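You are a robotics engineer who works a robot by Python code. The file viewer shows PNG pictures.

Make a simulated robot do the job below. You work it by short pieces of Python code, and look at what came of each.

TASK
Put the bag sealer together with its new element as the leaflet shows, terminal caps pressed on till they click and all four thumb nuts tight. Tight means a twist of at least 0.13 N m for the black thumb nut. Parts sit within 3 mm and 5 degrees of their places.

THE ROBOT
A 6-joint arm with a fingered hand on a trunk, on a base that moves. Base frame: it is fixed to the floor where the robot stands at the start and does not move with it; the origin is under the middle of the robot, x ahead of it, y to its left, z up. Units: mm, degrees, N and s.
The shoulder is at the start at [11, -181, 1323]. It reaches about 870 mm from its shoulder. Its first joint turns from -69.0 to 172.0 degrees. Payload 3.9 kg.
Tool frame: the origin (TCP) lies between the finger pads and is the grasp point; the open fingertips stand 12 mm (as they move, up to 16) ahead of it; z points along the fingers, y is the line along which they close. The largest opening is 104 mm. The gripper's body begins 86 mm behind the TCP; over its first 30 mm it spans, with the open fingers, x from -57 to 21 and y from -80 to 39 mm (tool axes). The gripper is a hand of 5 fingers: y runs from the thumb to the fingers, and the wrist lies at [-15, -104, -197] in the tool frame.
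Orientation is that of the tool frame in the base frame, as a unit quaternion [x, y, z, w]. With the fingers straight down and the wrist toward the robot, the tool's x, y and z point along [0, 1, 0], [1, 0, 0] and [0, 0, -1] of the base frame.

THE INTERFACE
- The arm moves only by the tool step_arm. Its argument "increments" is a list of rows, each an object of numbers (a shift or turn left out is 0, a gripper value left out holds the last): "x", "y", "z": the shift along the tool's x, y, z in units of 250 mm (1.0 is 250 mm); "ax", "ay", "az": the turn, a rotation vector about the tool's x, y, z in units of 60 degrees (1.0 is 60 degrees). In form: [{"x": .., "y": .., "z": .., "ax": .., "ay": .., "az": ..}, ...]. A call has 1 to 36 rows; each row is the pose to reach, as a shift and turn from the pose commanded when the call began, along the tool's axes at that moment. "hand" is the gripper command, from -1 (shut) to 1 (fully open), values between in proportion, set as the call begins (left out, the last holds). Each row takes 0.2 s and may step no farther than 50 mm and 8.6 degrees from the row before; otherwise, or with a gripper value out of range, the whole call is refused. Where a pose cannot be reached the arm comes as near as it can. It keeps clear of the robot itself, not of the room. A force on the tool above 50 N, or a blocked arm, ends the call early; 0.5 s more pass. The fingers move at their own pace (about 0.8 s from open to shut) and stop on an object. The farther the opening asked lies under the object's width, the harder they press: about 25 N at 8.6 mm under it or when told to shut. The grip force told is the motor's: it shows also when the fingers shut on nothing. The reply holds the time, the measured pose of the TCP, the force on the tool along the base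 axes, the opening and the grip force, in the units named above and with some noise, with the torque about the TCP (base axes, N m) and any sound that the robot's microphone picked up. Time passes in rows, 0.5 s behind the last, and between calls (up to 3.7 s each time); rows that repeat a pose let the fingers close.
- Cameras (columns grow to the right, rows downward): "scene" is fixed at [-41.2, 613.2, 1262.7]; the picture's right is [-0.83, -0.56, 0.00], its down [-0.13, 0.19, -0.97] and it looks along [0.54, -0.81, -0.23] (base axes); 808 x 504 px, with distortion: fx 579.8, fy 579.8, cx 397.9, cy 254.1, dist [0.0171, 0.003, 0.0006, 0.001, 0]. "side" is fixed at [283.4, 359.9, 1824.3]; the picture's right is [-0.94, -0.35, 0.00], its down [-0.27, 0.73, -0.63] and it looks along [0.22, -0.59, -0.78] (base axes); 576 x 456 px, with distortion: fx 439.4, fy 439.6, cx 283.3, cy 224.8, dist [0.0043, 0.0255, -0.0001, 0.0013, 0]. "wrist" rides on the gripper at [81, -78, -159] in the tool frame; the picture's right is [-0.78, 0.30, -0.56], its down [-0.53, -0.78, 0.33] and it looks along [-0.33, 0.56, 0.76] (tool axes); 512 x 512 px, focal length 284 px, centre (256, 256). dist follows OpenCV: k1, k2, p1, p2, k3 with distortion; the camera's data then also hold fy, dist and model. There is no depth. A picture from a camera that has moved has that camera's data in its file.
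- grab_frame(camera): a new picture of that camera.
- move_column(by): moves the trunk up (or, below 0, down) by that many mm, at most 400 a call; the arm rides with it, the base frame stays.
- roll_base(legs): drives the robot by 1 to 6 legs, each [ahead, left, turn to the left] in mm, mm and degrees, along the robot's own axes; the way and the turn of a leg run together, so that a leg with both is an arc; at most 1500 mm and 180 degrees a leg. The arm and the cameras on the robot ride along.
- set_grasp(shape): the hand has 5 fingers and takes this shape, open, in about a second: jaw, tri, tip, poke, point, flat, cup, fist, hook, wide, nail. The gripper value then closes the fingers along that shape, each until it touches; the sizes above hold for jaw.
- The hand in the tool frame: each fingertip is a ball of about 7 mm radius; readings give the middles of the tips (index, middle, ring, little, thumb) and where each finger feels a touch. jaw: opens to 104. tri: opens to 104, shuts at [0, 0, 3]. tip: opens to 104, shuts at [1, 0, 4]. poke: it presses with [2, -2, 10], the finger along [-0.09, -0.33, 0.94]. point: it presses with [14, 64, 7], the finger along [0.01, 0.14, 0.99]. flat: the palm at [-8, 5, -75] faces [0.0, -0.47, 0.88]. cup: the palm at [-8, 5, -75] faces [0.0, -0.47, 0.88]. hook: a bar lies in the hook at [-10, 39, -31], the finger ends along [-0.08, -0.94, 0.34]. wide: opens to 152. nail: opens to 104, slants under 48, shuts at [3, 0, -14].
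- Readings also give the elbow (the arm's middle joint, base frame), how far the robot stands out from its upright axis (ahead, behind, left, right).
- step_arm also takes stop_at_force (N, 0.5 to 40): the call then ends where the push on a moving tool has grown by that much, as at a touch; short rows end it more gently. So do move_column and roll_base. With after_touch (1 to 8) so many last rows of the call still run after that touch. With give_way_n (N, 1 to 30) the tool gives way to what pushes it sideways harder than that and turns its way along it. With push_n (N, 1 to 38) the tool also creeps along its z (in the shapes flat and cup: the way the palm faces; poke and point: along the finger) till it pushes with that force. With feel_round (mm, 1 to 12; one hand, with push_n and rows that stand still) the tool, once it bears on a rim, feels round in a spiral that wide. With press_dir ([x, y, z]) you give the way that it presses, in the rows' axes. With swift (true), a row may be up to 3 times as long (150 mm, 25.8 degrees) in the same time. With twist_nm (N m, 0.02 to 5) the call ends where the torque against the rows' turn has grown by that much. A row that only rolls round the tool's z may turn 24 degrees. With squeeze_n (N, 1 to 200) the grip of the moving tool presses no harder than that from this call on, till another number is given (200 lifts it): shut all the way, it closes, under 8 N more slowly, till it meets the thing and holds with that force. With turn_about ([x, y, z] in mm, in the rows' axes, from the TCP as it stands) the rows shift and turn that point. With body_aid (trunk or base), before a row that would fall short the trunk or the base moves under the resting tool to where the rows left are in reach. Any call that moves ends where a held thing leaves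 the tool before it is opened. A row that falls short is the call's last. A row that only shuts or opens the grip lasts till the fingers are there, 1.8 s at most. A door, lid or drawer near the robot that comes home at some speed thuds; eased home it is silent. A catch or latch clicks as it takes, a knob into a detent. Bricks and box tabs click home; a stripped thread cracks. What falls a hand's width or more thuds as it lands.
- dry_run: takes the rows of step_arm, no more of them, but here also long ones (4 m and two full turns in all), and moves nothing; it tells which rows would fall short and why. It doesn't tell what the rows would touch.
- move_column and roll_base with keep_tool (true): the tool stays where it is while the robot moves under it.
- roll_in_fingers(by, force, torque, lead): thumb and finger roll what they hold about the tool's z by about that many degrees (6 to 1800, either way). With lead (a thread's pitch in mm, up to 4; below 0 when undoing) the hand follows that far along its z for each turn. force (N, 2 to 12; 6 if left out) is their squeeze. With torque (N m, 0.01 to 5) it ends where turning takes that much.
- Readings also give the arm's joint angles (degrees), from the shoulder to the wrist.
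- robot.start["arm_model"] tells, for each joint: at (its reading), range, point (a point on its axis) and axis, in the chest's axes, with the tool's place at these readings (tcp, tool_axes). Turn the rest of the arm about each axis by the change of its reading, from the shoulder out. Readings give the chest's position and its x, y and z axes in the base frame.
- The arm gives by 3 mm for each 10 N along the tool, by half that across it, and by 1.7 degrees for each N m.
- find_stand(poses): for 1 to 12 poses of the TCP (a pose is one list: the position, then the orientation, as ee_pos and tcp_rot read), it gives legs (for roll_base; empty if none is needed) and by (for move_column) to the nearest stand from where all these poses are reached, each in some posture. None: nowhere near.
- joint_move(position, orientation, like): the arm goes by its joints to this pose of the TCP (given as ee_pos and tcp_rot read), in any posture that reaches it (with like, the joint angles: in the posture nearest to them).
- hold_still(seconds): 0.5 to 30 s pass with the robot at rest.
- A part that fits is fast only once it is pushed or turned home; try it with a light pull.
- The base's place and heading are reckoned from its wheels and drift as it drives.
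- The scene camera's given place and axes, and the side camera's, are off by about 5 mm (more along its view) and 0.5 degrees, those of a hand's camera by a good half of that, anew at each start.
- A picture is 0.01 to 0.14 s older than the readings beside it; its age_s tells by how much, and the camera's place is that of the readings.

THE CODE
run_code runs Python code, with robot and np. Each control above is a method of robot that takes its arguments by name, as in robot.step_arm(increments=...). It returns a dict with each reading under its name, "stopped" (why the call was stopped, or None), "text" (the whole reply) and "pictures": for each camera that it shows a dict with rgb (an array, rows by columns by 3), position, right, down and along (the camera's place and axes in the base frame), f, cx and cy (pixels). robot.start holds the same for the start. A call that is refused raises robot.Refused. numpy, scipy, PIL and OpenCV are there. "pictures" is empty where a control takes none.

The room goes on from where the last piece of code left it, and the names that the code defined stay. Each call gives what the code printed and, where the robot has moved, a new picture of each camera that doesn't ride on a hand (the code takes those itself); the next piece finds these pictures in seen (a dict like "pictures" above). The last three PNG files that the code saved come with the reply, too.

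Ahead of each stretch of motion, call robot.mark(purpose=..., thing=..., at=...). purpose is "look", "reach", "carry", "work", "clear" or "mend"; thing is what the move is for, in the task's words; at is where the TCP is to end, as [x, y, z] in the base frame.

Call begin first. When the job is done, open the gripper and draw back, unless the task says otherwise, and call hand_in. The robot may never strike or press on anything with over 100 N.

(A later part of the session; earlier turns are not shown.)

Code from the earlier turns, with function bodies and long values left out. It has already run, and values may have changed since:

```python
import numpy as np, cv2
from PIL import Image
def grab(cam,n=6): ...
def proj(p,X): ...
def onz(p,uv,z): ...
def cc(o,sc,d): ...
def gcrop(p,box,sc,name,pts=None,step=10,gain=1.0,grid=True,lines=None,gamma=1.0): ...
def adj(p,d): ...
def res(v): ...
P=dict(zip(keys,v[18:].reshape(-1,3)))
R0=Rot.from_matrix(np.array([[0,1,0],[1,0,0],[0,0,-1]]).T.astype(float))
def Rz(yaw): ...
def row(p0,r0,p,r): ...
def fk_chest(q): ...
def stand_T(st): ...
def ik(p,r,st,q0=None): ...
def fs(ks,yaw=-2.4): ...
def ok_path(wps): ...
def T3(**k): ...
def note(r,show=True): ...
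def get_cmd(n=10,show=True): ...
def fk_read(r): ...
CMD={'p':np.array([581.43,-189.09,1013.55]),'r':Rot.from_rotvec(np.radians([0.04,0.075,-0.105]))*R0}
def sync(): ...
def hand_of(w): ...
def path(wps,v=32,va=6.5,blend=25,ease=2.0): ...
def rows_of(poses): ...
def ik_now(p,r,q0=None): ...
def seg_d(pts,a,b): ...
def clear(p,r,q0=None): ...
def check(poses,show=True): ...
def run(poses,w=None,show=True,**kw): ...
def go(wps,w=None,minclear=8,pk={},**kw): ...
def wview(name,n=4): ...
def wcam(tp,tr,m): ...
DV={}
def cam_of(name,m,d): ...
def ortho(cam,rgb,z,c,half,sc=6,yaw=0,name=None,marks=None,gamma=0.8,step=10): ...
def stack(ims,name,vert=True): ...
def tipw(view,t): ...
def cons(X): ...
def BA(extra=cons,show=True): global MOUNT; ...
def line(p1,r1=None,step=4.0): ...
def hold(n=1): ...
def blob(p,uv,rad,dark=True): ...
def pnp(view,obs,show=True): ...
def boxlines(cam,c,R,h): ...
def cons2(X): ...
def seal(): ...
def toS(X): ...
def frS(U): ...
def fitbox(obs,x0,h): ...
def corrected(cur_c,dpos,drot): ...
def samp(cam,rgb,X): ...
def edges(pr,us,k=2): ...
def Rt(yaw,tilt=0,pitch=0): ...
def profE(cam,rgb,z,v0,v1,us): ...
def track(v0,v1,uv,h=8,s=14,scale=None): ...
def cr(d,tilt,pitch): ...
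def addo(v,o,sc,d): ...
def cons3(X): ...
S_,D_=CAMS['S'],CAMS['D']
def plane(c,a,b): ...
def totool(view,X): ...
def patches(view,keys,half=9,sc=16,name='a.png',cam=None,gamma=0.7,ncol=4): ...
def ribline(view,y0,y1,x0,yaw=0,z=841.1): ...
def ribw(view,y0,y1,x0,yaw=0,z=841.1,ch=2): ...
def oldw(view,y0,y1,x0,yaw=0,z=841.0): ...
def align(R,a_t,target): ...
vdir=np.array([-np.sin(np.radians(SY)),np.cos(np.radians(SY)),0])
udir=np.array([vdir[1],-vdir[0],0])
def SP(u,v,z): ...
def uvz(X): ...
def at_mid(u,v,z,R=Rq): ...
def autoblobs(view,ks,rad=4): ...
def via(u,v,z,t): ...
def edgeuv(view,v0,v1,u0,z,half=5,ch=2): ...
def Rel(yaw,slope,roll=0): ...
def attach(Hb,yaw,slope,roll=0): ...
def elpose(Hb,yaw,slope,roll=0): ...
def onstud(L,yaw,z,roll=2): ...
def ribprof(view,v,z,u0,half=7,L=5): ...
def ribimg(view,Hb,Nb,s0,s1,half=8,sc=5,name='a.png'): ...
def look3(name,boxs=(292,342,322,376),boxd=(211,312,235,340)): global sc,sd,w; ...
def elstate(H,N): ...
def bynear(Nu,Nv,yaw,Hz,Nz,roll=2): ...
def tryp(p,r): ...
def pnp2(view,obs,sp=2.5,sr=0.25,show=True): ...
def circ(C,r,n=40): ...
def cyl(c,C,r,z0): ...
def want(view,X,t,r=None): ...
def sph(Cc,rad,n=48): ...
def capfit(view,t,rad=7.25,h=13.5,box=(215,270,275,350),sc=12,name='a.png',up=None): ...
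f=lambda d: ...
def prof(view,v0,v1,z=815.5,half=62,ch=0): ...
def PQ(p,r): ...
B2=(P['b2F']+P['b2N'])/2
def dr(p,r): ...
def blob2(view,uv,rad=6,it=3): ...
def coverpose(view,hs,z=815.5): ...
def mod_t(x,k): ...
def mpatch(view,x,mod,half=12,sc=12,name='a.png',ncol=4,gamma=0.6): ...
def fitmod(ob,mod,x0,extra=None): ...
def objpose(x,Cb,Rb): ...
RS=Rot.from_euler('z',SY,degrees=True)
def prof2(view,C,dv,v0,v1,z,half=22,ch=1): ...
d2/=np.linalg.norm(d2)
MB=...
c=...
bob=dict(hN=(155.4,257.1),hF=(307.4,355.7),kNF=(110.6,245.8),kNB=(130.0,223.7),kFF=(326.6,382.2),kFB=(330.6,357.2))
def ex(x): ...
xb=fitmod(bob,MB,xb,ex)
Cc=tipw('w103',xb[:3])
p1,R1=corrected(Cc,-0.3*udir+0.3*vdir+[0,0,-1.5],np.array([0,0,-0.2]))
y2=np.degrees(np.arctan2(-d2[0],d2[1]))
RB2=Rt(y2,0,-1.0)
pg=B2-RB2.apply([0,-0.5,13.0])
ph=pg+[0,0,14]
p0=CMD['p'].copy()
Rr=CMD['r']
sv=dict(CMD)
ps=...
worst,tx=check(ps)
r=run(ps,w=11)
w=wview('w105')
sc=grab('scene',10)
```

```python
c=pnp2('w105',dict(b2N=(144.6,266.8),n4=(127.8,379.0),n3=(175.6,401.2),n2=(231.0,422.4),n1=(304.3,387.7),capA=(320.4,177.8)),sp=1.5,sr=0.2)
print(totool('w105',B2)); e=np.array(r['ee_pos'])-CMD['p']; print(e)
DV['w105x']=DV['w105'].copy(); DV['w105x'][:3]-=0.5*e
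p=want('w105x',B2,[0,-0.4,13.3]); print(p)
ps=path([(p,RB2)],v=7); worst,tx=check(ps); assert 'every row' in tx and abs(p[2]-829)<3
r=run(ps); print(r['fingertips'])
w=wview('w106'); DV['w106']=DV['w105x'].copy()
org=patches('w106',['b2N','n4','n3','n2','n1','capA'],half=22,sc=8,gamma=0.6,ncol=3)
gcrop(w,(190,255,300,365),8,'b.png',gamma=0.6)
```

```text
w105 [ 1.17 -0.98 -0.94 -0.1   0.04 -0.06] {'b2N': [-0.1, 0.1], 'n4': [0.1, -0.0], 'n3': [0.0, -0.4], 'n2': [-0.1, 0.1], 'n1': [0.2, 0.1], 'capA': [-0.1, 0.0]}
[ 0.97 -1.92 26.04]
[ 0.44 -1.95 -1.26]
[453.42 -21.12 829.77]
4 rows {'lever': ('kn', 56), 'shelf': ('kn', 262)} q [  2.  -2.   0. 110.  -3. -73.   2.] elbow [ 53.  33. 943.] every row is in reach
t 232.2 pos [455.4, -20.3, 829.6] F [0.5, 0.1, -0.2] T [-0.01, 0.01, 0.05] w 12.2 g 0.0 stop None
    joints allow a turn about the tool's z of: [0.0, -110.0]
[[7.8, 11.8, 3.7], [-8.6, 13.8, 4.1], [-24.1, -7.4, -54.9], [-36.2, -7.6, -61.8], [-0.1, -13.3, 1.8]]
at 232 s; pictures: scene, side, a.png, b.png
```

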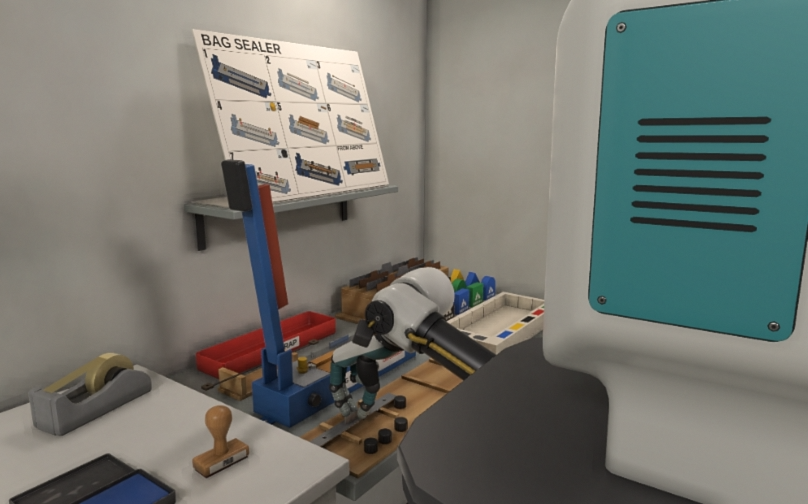

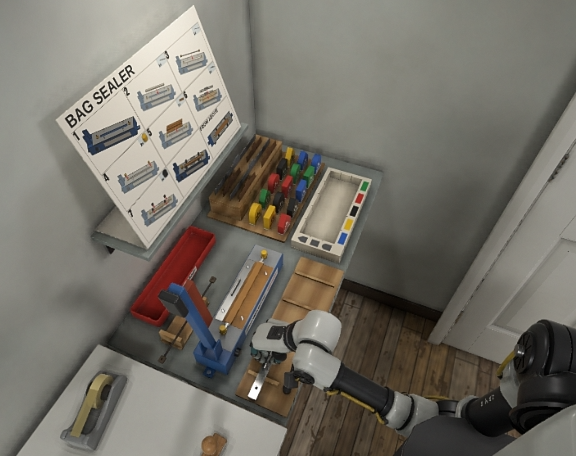

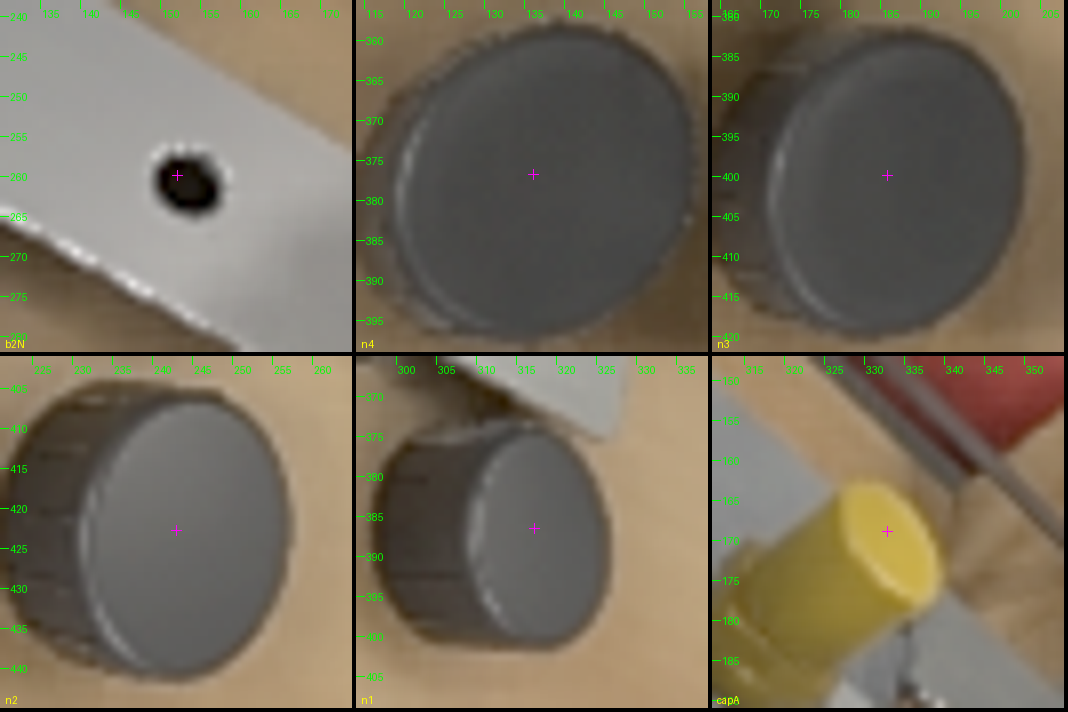

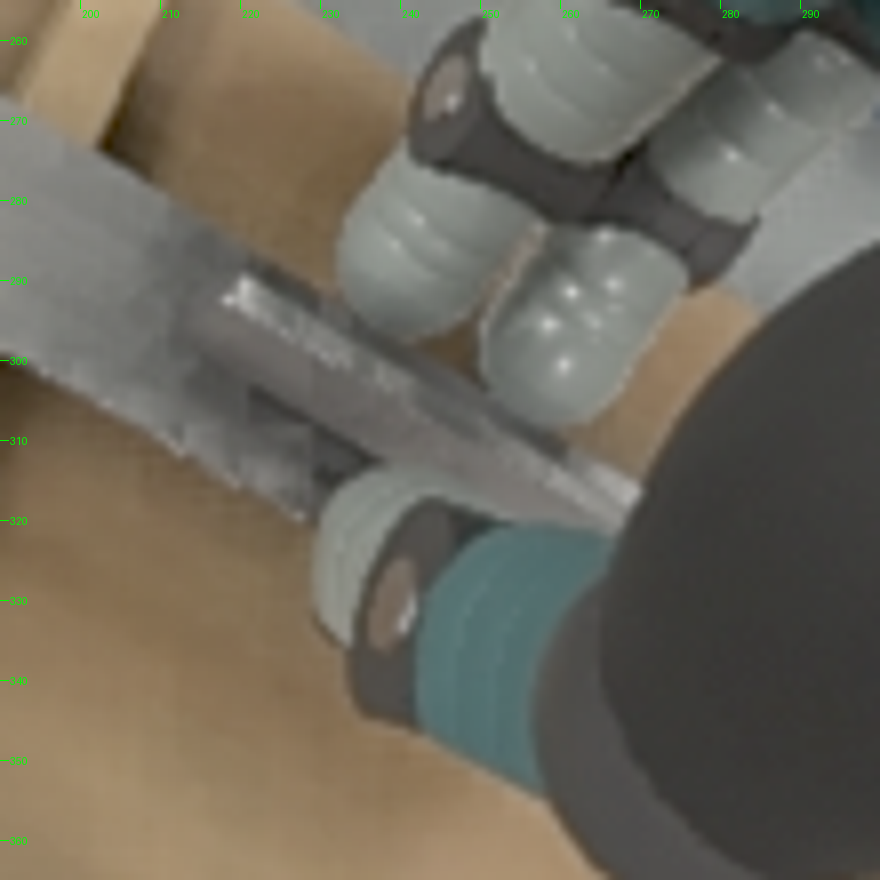

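```python
c=pnp2('w106',dict(b2N=(153.4,261.0),n4=(137.4,377.8),n3=(187.0,400.8),n2=(244.2,423.5),n1=(317.8,387.4),capA=(333.3,170.4)),sp=1.5,sr=0.2)
t=totool('w106',B2); print(t)
assert 11<t[2]<14.2
p0=CMD['p']+[0,0,np.clip(12.7-t[2],-1,1.2)]+RB2.apply([t[0],t[1]+0.5,0])
r=run([(p0,RB2)]*3,w=0,squeeze_n=10); print(r['fingertips'])
assert r['gripper_force']>6 and not r['stopped']
robot.mark(purpose='carry',thing='second clamp bar',at=SP(-26,0,872).tolist())
ps=[(p0+[0,-0.1*k,k],RB2) for k in (2,7,15,24)]; worst,tx=check(ps); assert 'every row' in tx
r=run(ps); print(r['fingertips'])
w=wview('w107')
gcrop(w,(80,200,340,400),4,'b.png',gamma=0.6,step=20)
mpatch('w107',xb,{k:MB[k] for k in ('hN','hF','kNF','kNB','kFF','kFB')},name='c.png')
```

```text
w106 [ 1.13  1.    0.12 -0.03 -0.05  0.01] {'b2N': [-0.1, 0.1], 'n4': [0.2, -0.1], 'n3': [0.1, -0.0], 'n2': [-0.2, 0.1], 'n1': [0.0, 0.0], 'capA': [0.0, -0.1]}
[-1.02 -0.57 13.72]
t 233.3 pos [454.9, -22.8, 828.2] F [1.5, -0.1, -0.8] T [-0.01, 0.0, -0.01] w 1.7 g 9.7 stop None
    mean force: [-0.15, -0.02, 0.31]
    touch: [[9.3, 1.3, 2.7], [-9.0, 0.1, 3.4], -, -, [0.1, -3.5, 3.1]]
    joints allow a turn about the tool's z of: [0.0, -110.0]
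[[9.1, 5.7, 4.1], [-9.4, 4.7, 3.8], [-24.8, -7.8, -58.0], [-36.5, -7.5, -64.7], [0.3, -8.5, 1.8]]
4 rows {'lever': ('kn', 57), 'shelf': ('kn', 256)} q [  4.  -1.   0. 113.  -2. -77.   2.] elbow [ 59.  29. 944.] every row is in reach
t 234.8 pos [453.6, -23.7, 852.8] F [-0.2, -0.7, 0.2] T [-0.03, 0.01, 0.01] w 0.6 g 9.8 stop None
    touch: [[8.1, 0.5, 3.4], [-9.1, -0.3, 3.1], -, -, [-0.7, -2.9, 3.4]]
    joints allow a turn about the tool's z of: [0.0, -100.0]
[[8.5, 6.7, 4.2], [-9.4, 4.7, 3.8], [-24.9, -4.9, -65.5], [-36.7, -5.3, -69.2], [0.3, -8.5, 1.8]]
at 235 s; pictures: scene, side, b.png, c.png
```

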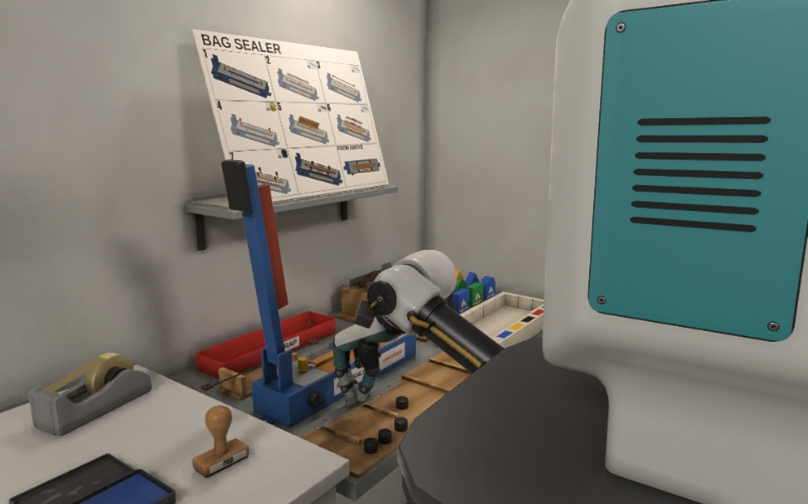

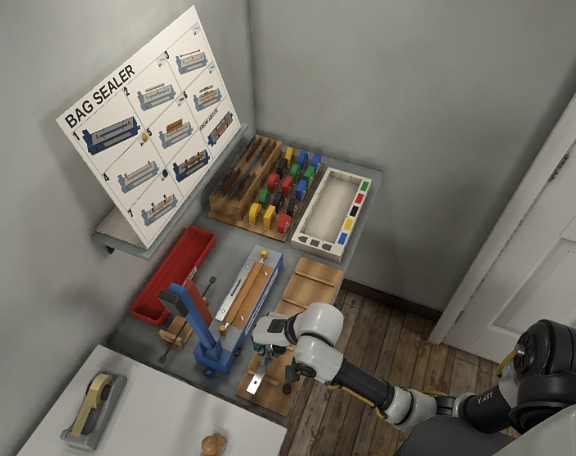

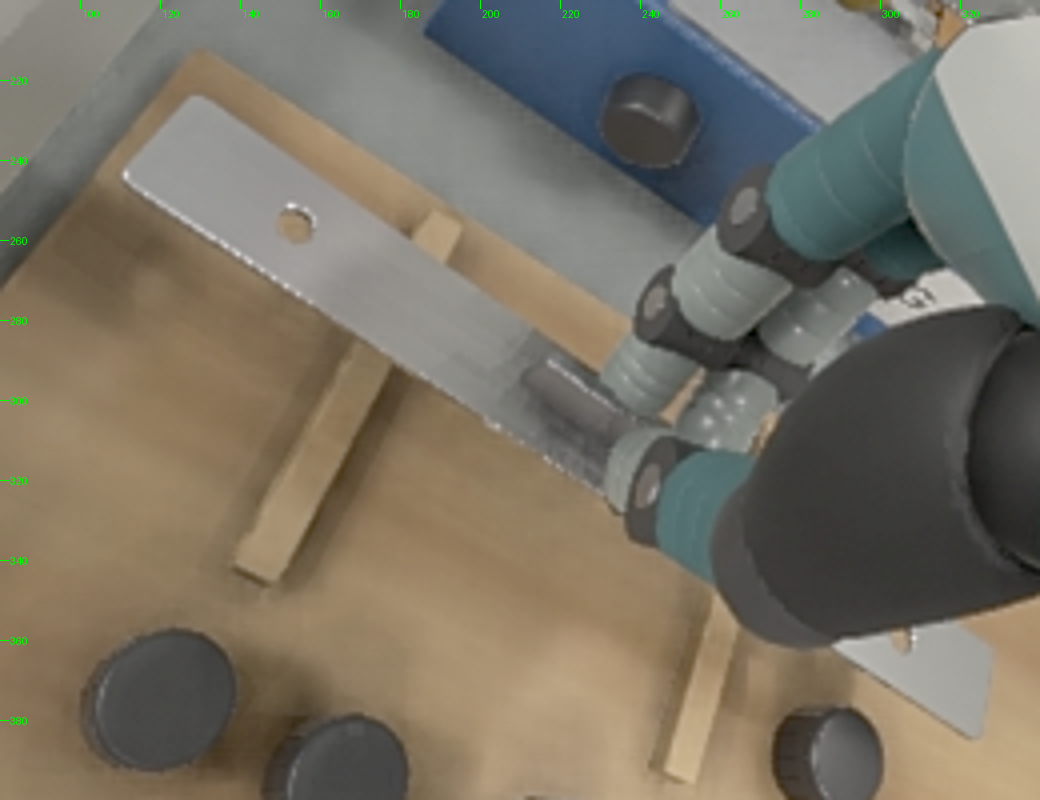

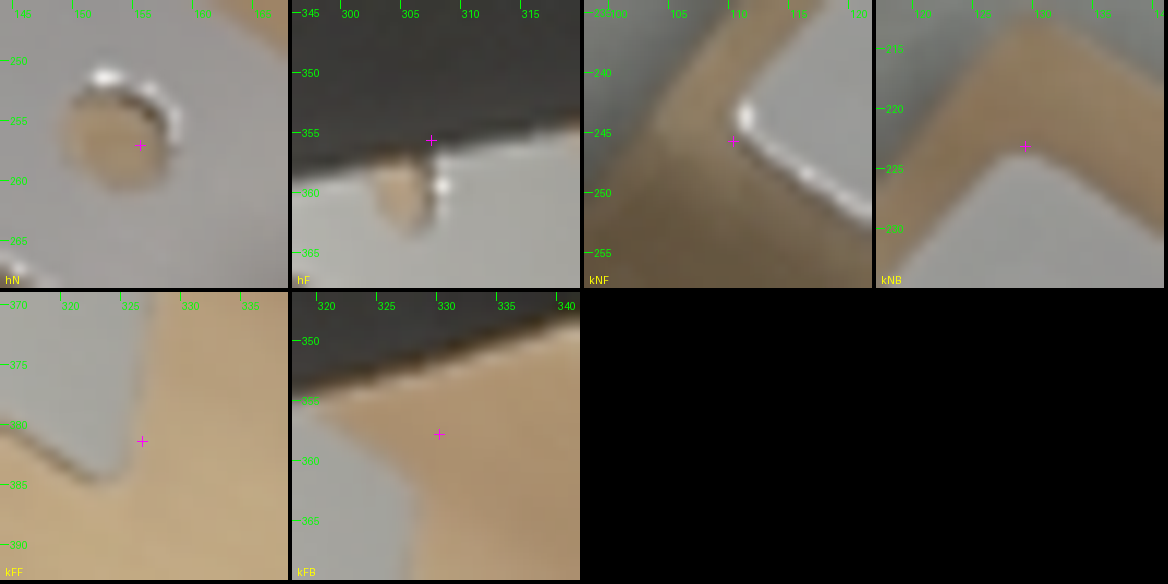

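```python
bob=dict(hN=(153.8,256.2),hF=(305.4,359.7),kNF=(109.7,243.7),kNB=(129.0,222.4),kFF=(325.0,386.0),kFB=(329.0,362.0))
xb2=fitmod(bob,MB,xb,lambda x: np.r_[(mod_t(x,(0,0,9.5))[1]+1.3)/0.5,(x[2]-12.0)/0.8,(x[3]-3)/3,(x[4]-0.5)/0.6])
x_=xb2.copy(); x_[5]-=0.6
pc,Rc=objpose(x_,SP(-26,0,873.0),RS); print(pc,(Rc*R0.inv()).as_euler('ZXY',degrees=True))
ps=path([(np.array([458,-50,893.]),Rc),(np.array([490,-148,899.]),Rc),(pc+[-4,0,11],Rc),(pc,Rc)],v=26,blend=16,ease=2.5)
worst,tx=check(ps); assert 'every row' in tx
r=run(ps); print(r['fingertips'])
w=wview('w108'); DV['w108']=np.r_[np.array(r['ee_pos'])-CMD['p'],0,0,0]
Image.fromarray(w['rgb']).resize((1024,1024),Image.BICUBIC).save('b.png')
org=patches('w108',['capA','sNB','pFF','rNF2','rNB2','rFB1','rFB2','capB'],half=16,sc=9,gamma=0.6)
mpatch('w108',xb2,{k:MB[k] for k in ('hN','hF','kNF','kNB','kFF','kFB')},name='c.png')
```

```text
[ 0.55 -2.69 12.15  4.41  0.02  3.88] [ 0.5 -0.1  0.1 -1.  -0.5 -0.1 -0.1  0.2 -0.   0.3 -0.6  0.7 -1.3  0.2  0.5 -0.8]
sd [0.17 0.29 0.54 1.76 0.44 0.23]
[ 544.18 -150.39  885.32] [ 0.77 -0.14 -4.4 ]
11 rows {'lever': ('kn', 64), 'shelf': ('kn', 161)} q [ 18.  23.   0.  95.  22. -70.   1.] elbow [ 131. -103.  989.] every row is in reach
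t 237.5 pos [543.0, -150.2, 886.3] F [0.6, -0.4, -0.5] T [-0.03, 0.0, -0.01] w 0.6 g 10.1 stop None
    touch: [[8.4, 1.3, 3.3], [-8.8, 0.1, 3.2], -, -, [-1.0, -2.5, 3.5]]
    joints allow a turn about the tool's z of: [150.0, -100.0]
[[8.5, 6.7, 4.2], [-8.1, 4.4, 4.2], [-25.8, -3.8, -65.2], [-36.7, -5.3, -69.2], [-1.2, -8.1, 2.1]]
at 238 s; pictures: scene, side, b.png, a.png, c.png
```

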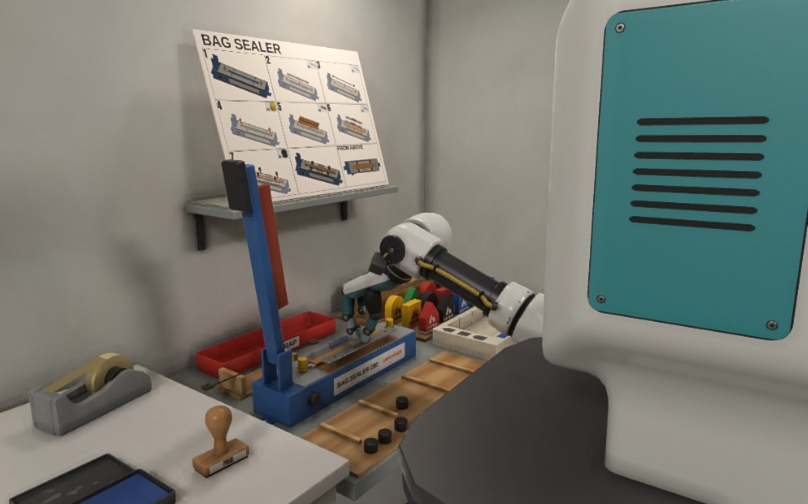

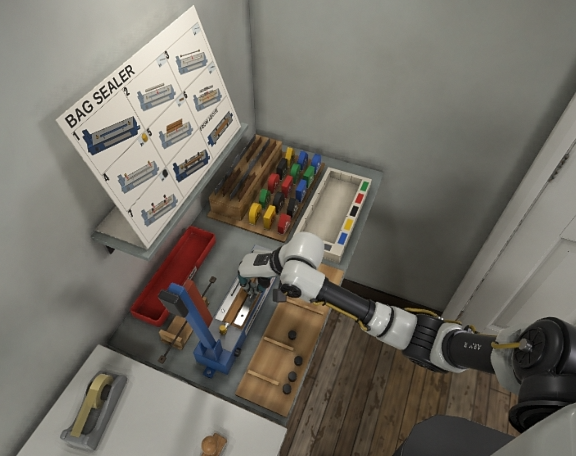

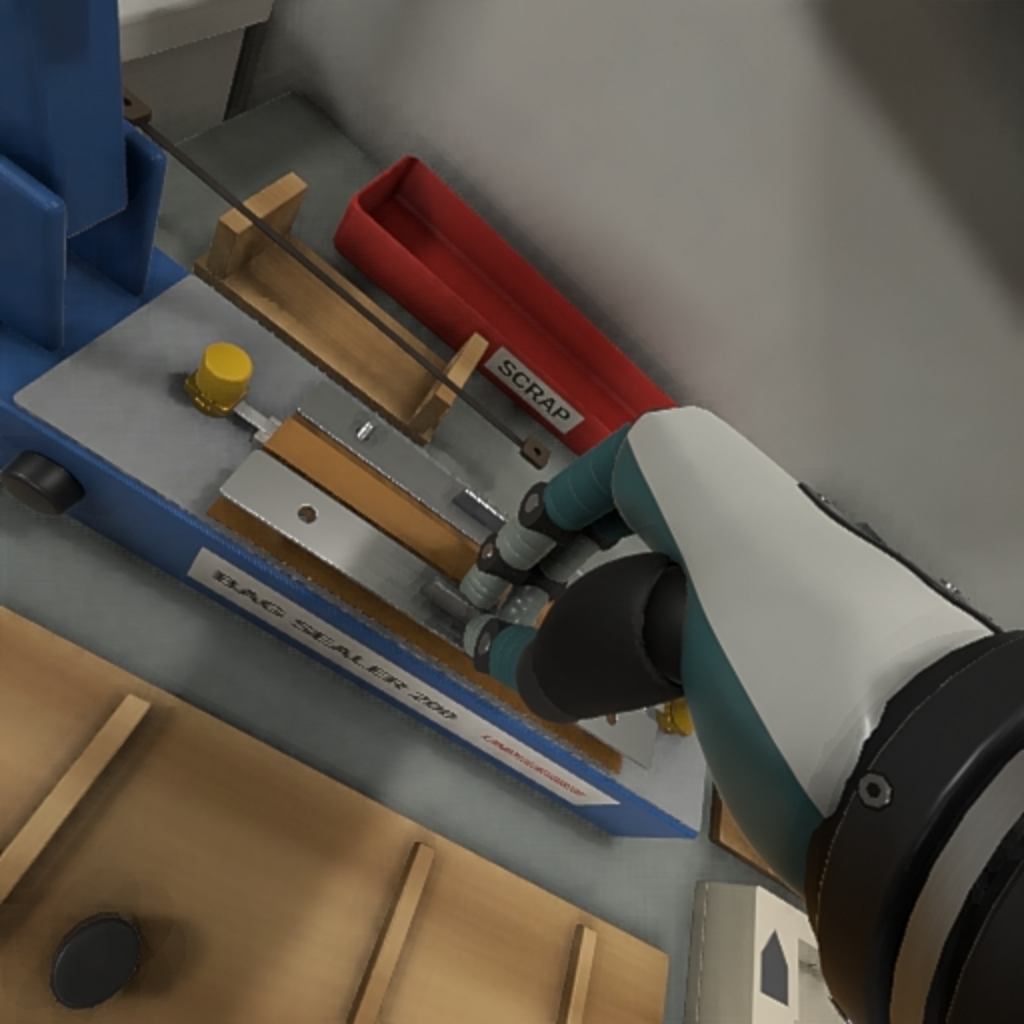

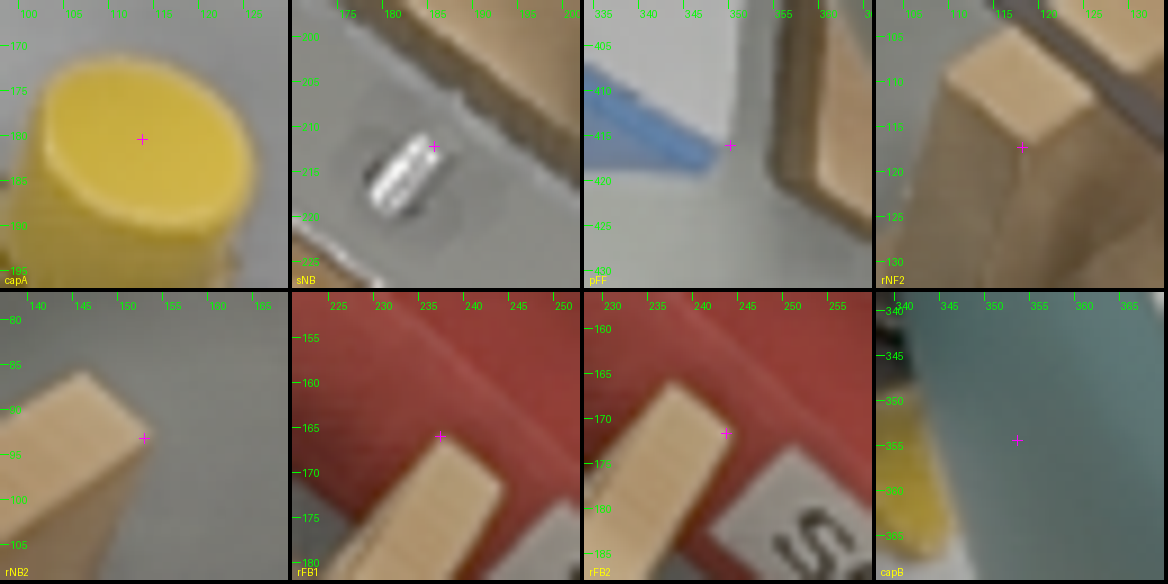

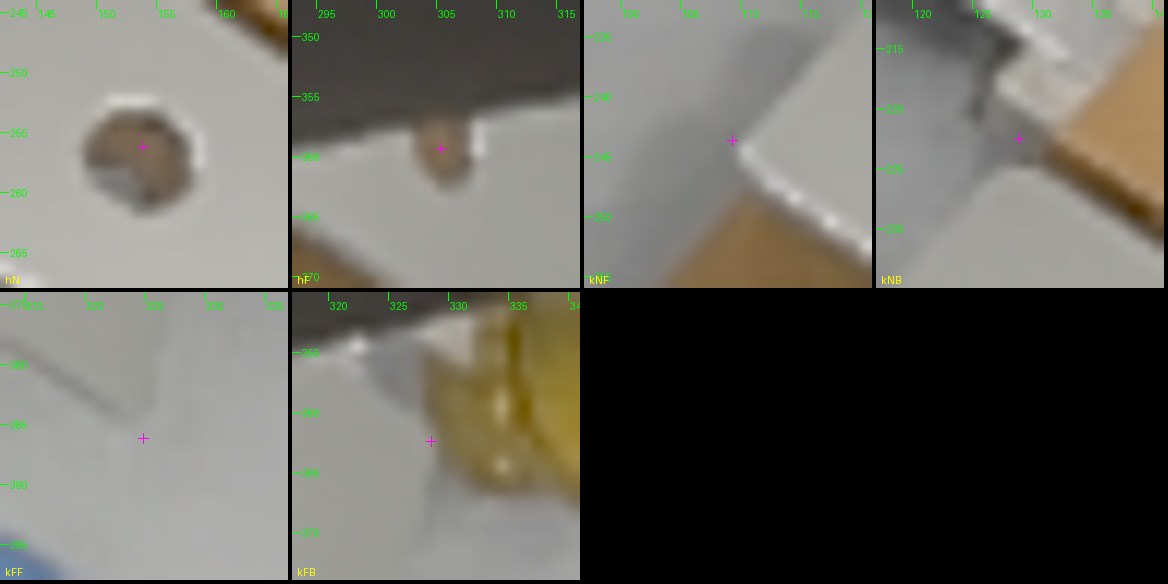

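```python
c=pnp2('w108',dict(capA=(114.5,180.9),sNB=(185.6,212.2),pFF=(350.4,416.9),rNF2=(118.6,117.3),rNB2=(153.9,93.0),rFB1=(237.8,165.6),rFB2=(244.7,171.6)),sp=1.5,sr=0.2)
sc=grab('scene',10); sd=grab('side',10)
hh=[SP(-26,70,873.5),SP(-26,-70,873.5)]
stack([gcrop(sc,(322,344,346,368),15,'t.jpg',gamma=0.7,pts=proj(S_,hh),step=5),gcrop(sc,(373,320,397,344),15,'t.jpg',gamma=0.7,pts=proj(S_,hh),step=5),gcrop(sd,(229,303,253,327),15,'t.jpg',pts=proj(D_,hh),step=5)],'b.png',vert=False)
print(proj(S_,hh),proj(D_,hh),proj(c,P['sNF']))
```

```text
w108 [-0.82  0.39  0.83 -0.01  0.19  0.07] {'capA': [-0.4, -0.2], 'sNB': [0.6, 0.2], 'pFF': [0.1, -0.1], 'rNF2': [0.2, -0.1], 'rNB2': [-0.3, -0.0], 'rFB1': [0.3, 0.3], 'rFB2': [-0.3, 0.1]}
[[334.06 356.28]
 [384.9  332.04]] [[241.64 315.69]
 [265.68 270.53]] [[151.05 260.63]]
at 238 s; pictures: b.png
```

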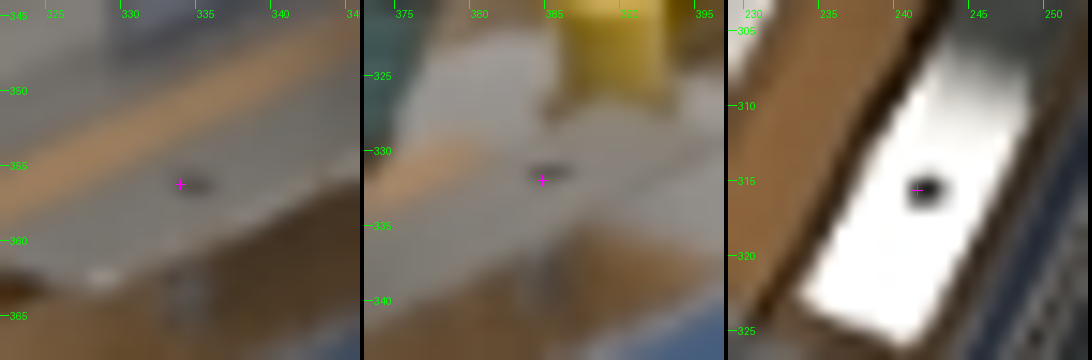

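```python
bob=dict(hN=(153.6,257.3),hF=(305.6,359.0),kNF=(109.0,244.7),kNB=(128.7,223.4),kFF=(325.3,385.7),kFB=(329.3,361.2))
def ex(x):
    N=tipw('w108',mod_t(x,(0,70,0))); F=tipw('w108',mod_t(x,(0,-70,0)))
    return np.r_[(mod_t(x,(0,0,9.5))[1]+1.0)/0.6,(x[2]-12.0)/1.2,(x[3]-3)/3,(proj(S_,N)[0]-[334.6,356.5])/0.3,(proj(D_,N)[0]-[242.1,315.8])/0.25,(proj(S_,F)[0]-[385.3,331.6])/0.25]
xb2=fitmod(bob,MB,xb2,ex)
for k,m in dict(N=(0,70,0),F=(0,-70,0)).items(): print(k,(uvz(tipw('w108',mod_t(xb2,m)))-[-26,m[1],0]).round(2))
print(np.array(r['ee_pos'])-CMD['p'])
```

```text
[ 0.31 -2.76 12.24  3.85 -0.11  3.43] [ 0.2 -0.4  0.8 -0.2 -0.2  0.8 -0.5  0.3  0.2 -0.3 -0.3  0.9 -1.9  0.2  0.3 -0.7 -0.4 -0.7  0.1 -0.   1.5]
sd [0.16 0.19 0.35 1.8  0.26 0.15]
N [ -0.83   0.11 873.59]
F [ -1.03   0.11 873.89]
[-1.18  0.19  0.98]
at 238 s; pictures: none, as the robot has not moved
```

```python
p1=CMD['p']+0.6*udir+[0,0,-3]; R1=CMD['r']
ps=[(p1+[0,0,-k],R1) for k in (0,1.5,3,4.5,6.5,8.5,10,11,12,13)]
r=run(ps,stop_at_force=3); print(r['fingertips'])
w=wview('w109'); DV['w109']=DV['w108'].copy()
mpatch('w109',xb2,{k:MB[k] for k in ('hN','hF','kNF','kFF')},name='c.png')
sc=grab('scene',10); gcrop(sc,(295,310,405,375),10,'b.png',gamma=0.8)
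```

```text
t 239.4 pos [546.4, -149.2, 875.9] F [0.3, 0.6, 0.5] T [0.03, 0.0, -0.04] w 1.6 g 10.5 stop stopped in row 7: the force on the tool changed by as much as was asked; the commanded pose now lies on the row's line, as far along as the tool got
    touch: [[8.0, 0.4, 3.3], [-9.2, 0.2, 2.3], -, -, [-2.3, -3.6, 3.0]]
    joints allow a turn about the tool's z of: [150.0, -100.0]
    stopped in row 7: the force on the tool changed by as much as was asked; the commanded pose now lies on the row's line, as far along as the tool got
cmd [ 544.44 -149.98  876.8 ] rot err [-0.13 -4.44  0.77] rms 0.47463038504499966
[[7.9, 5.0, 4.6], [-8.8, 6.0, 3.0], [-25.8, -3.8, -65.2], [-36.7, -5.3, -69.2], [-1.2, -8.1, 2.1]]
at 239 s; pictures: scene, side, c.png, b.png
```

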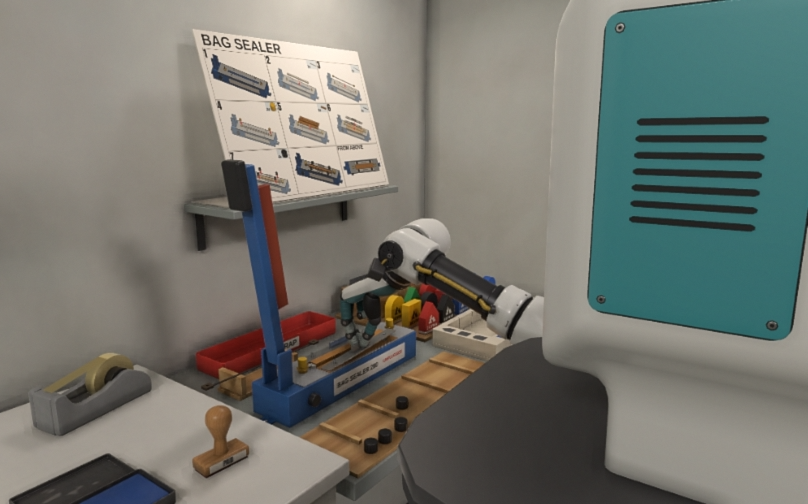

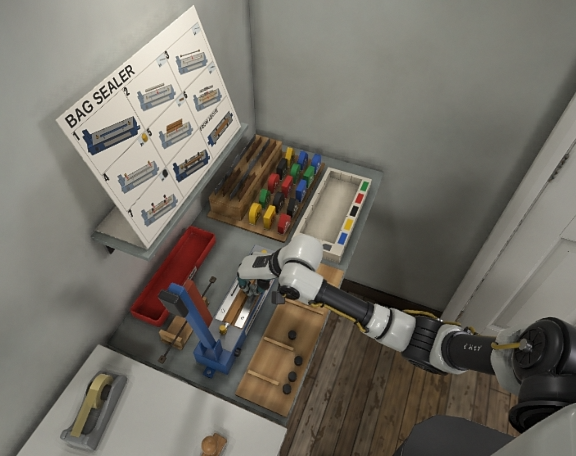

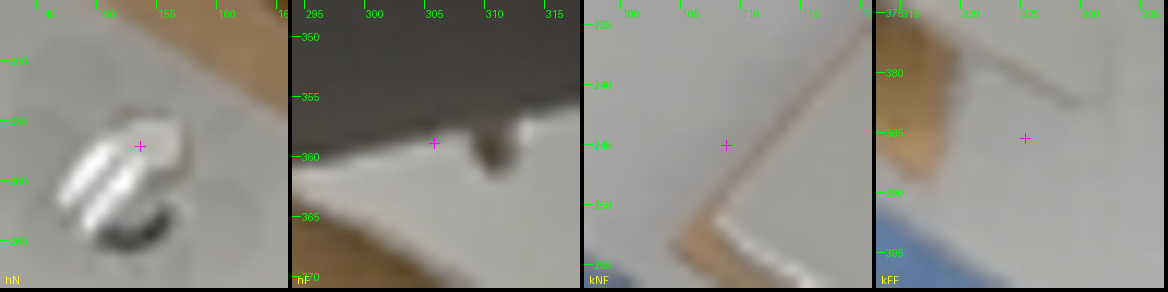

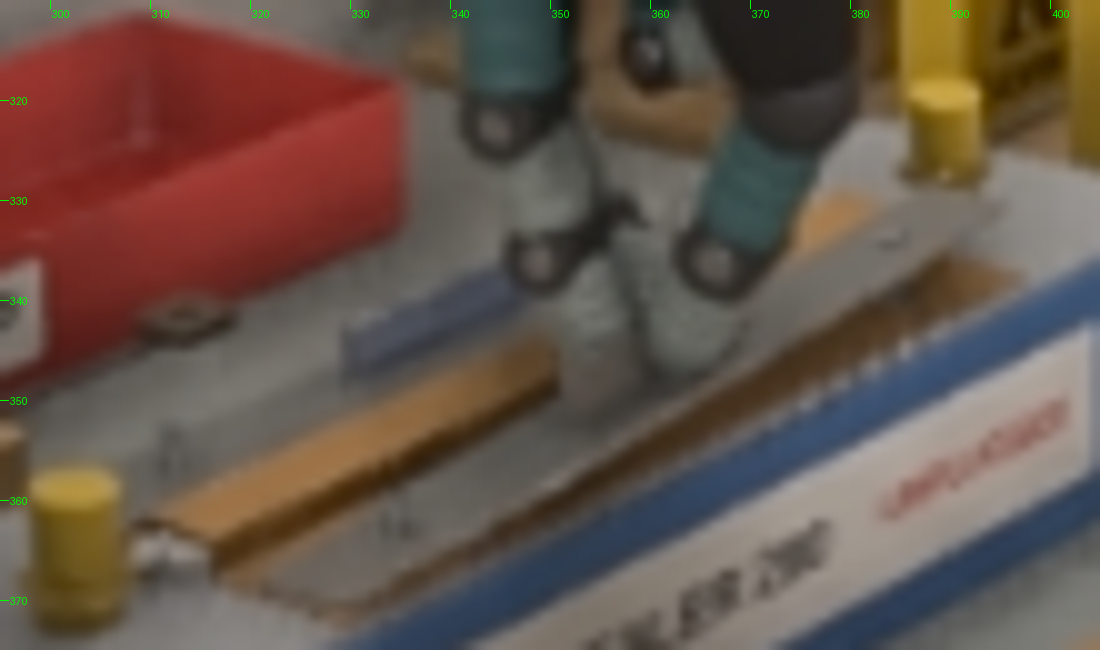

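```python
org=patches('w109',['capA','sNB','pFF','rNF2','rNB2','rFB1','rFB2','sNF'],half=16,sc=9,gamma=0.6)
hh=[SP(-26,-70,868.5)]
gcrop(sc,(373,322,397,346),24,'b.png',gamma=0.7,pts=proj(S_,hh),step=5)
gcrop(w,(295,345,340,395),14,'c.png',gamma=0.7,step=5)
```

```text
at 239 s; pictures: a.png, b.png, c.png
```

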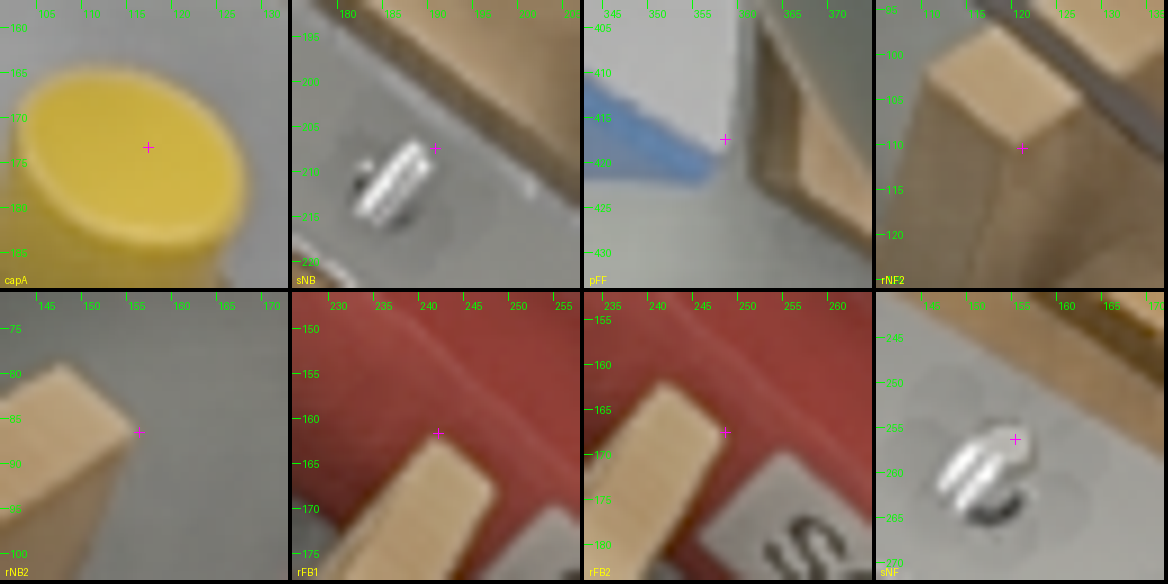

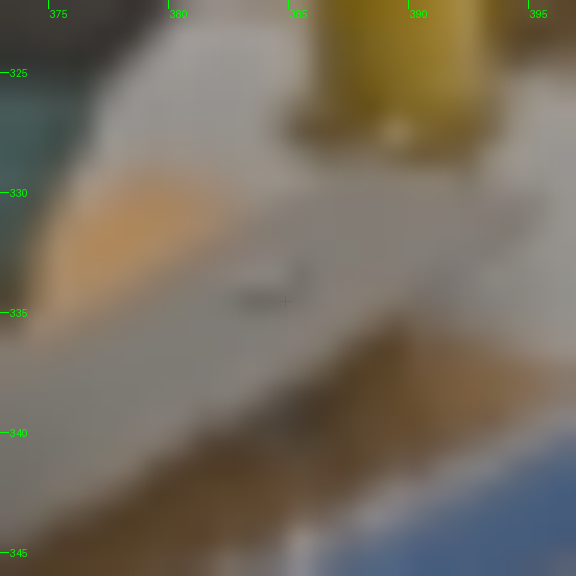

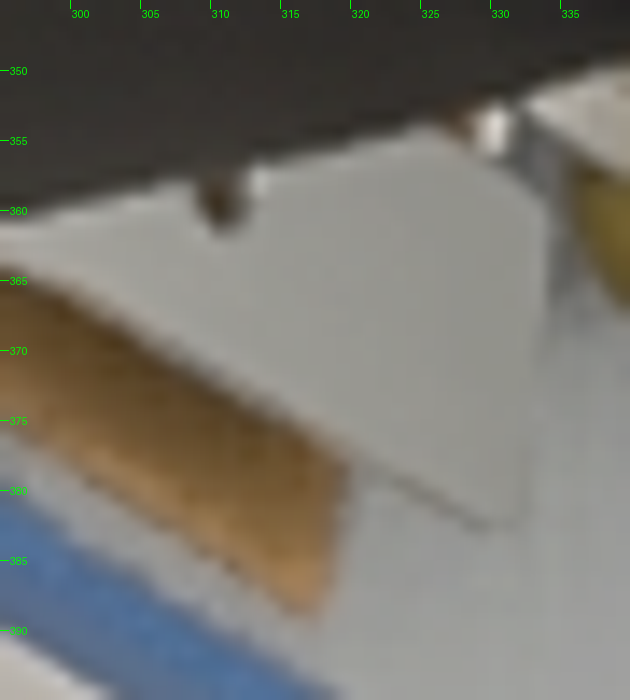

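```python
c=pnp2('w109',dict(capA=(115.2,174.2),sNB=(189.7,208.2),pFF=(358.9,419.6),rNF2=(120.6,110.5),rNB2=(156.0,86.4),rFB1=(242.0,161.6),rFB2=(248.9,167.8),sNF=(154.4,257.0)),sp=1.5,sr=0.2)
for z in (867.5,868.3,869): print(z,(uvz(onz(c,(310.8,357.9),z))-[-26,-70,0]).round(2),proj(S_,onz(c,(310.8,357.9),z)))
X=[uvz(onz(c,q,870.0)) for q in ((332.2,384.0),(334.8,359.5))]; print(X,np.mean(X,0))
print('near',uvz(onz(c,(151.7,261.5),860.5))-[-26,70,0])
```

```text
w109 [ 0.74 -0.09  0.33  0.08  0.3   0.15] {'capA': [0.5, -0.3], 'sNB': [0.3, -0.1], 'pFF': [0.0, -0.1], 'rNF2': [-0.3, -0.0], 'rNB2': [-0.0, 0.1], 'rFB1': [0.2, 0.2], 'rFB2': [-0.3, -0.1], 'sNF': [-0.4, 0.4]}
867.5 [  2.61  -2.28 867.5 ] [[384.54 334.41]]
868.3 [  2.15  -1.58 868.3 ] [[384.5  334.17]]
869 [  1.75  -0.97 869.  ] [[384.47 333.96]]
[array([-33.47, -96.58, 870.  ]), array([-13.36, -95.75, 870.  ])] [-23.41 -96.16 870.  ]
near [ -0.27  -0.59 860.5 ]
at 239 s; pictures: none, as the robot has not moved
```

```python
robot.mark(purpose='mend',thing='second clamp bar',at=(CMD['p']+[-1.3,0,-6]).tolist())
p1,R1=corrected(SP(-26,70,862),-0.35*udir+0.3*vdir+[0,0,0.2],np.array([0,0,-0.9]))
ps=[(p1,R1)]*2+[(p1+[0,0,-k],R1) for k in (1,2,3,4,5,6)]
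r=run(ps,stop_at_force=3); print(r['fingertips'])
w=wview('w110'); DV['w110']=DV['w109'].copy()
mpatch('w110',xb2,{k:MB[k] for k in ('hN','hF','kNF','kFF')},name='c.png')
sc=grab('scene',10); gcrop(sc,(295,310,405,375),10,'b.png',gamma=0.8)
```

```text
t 241.3 pos [543.6, -149.5, 870.2] F [2.7, -1.4, 1.6] T [0.01, 0.02, -0.01] w 1.6 g 9.7 stop None
    touch: [[7.9, 0.3, 2.9], [-9.1, 0.1, 2.9], -, -, [-2.3, -2.6, 2.1]]
    joints allow a turn about the tool's z of: [150.0, -100.0]
cmd [ 543.21 -149.63  870.79] rot err [-0.22 -4.38 -0.13] rms 0.45117615583395954
[[7.9, 5.0, 4.6], [-9.1, 4.7, 3.7], [-25.8, -3.8, -65.2], [-36.7, -5.3, -69.2], [-1.2, -8.1, 2.1]]
at 241 s; pictures: scene, side, c.png, b.png
```

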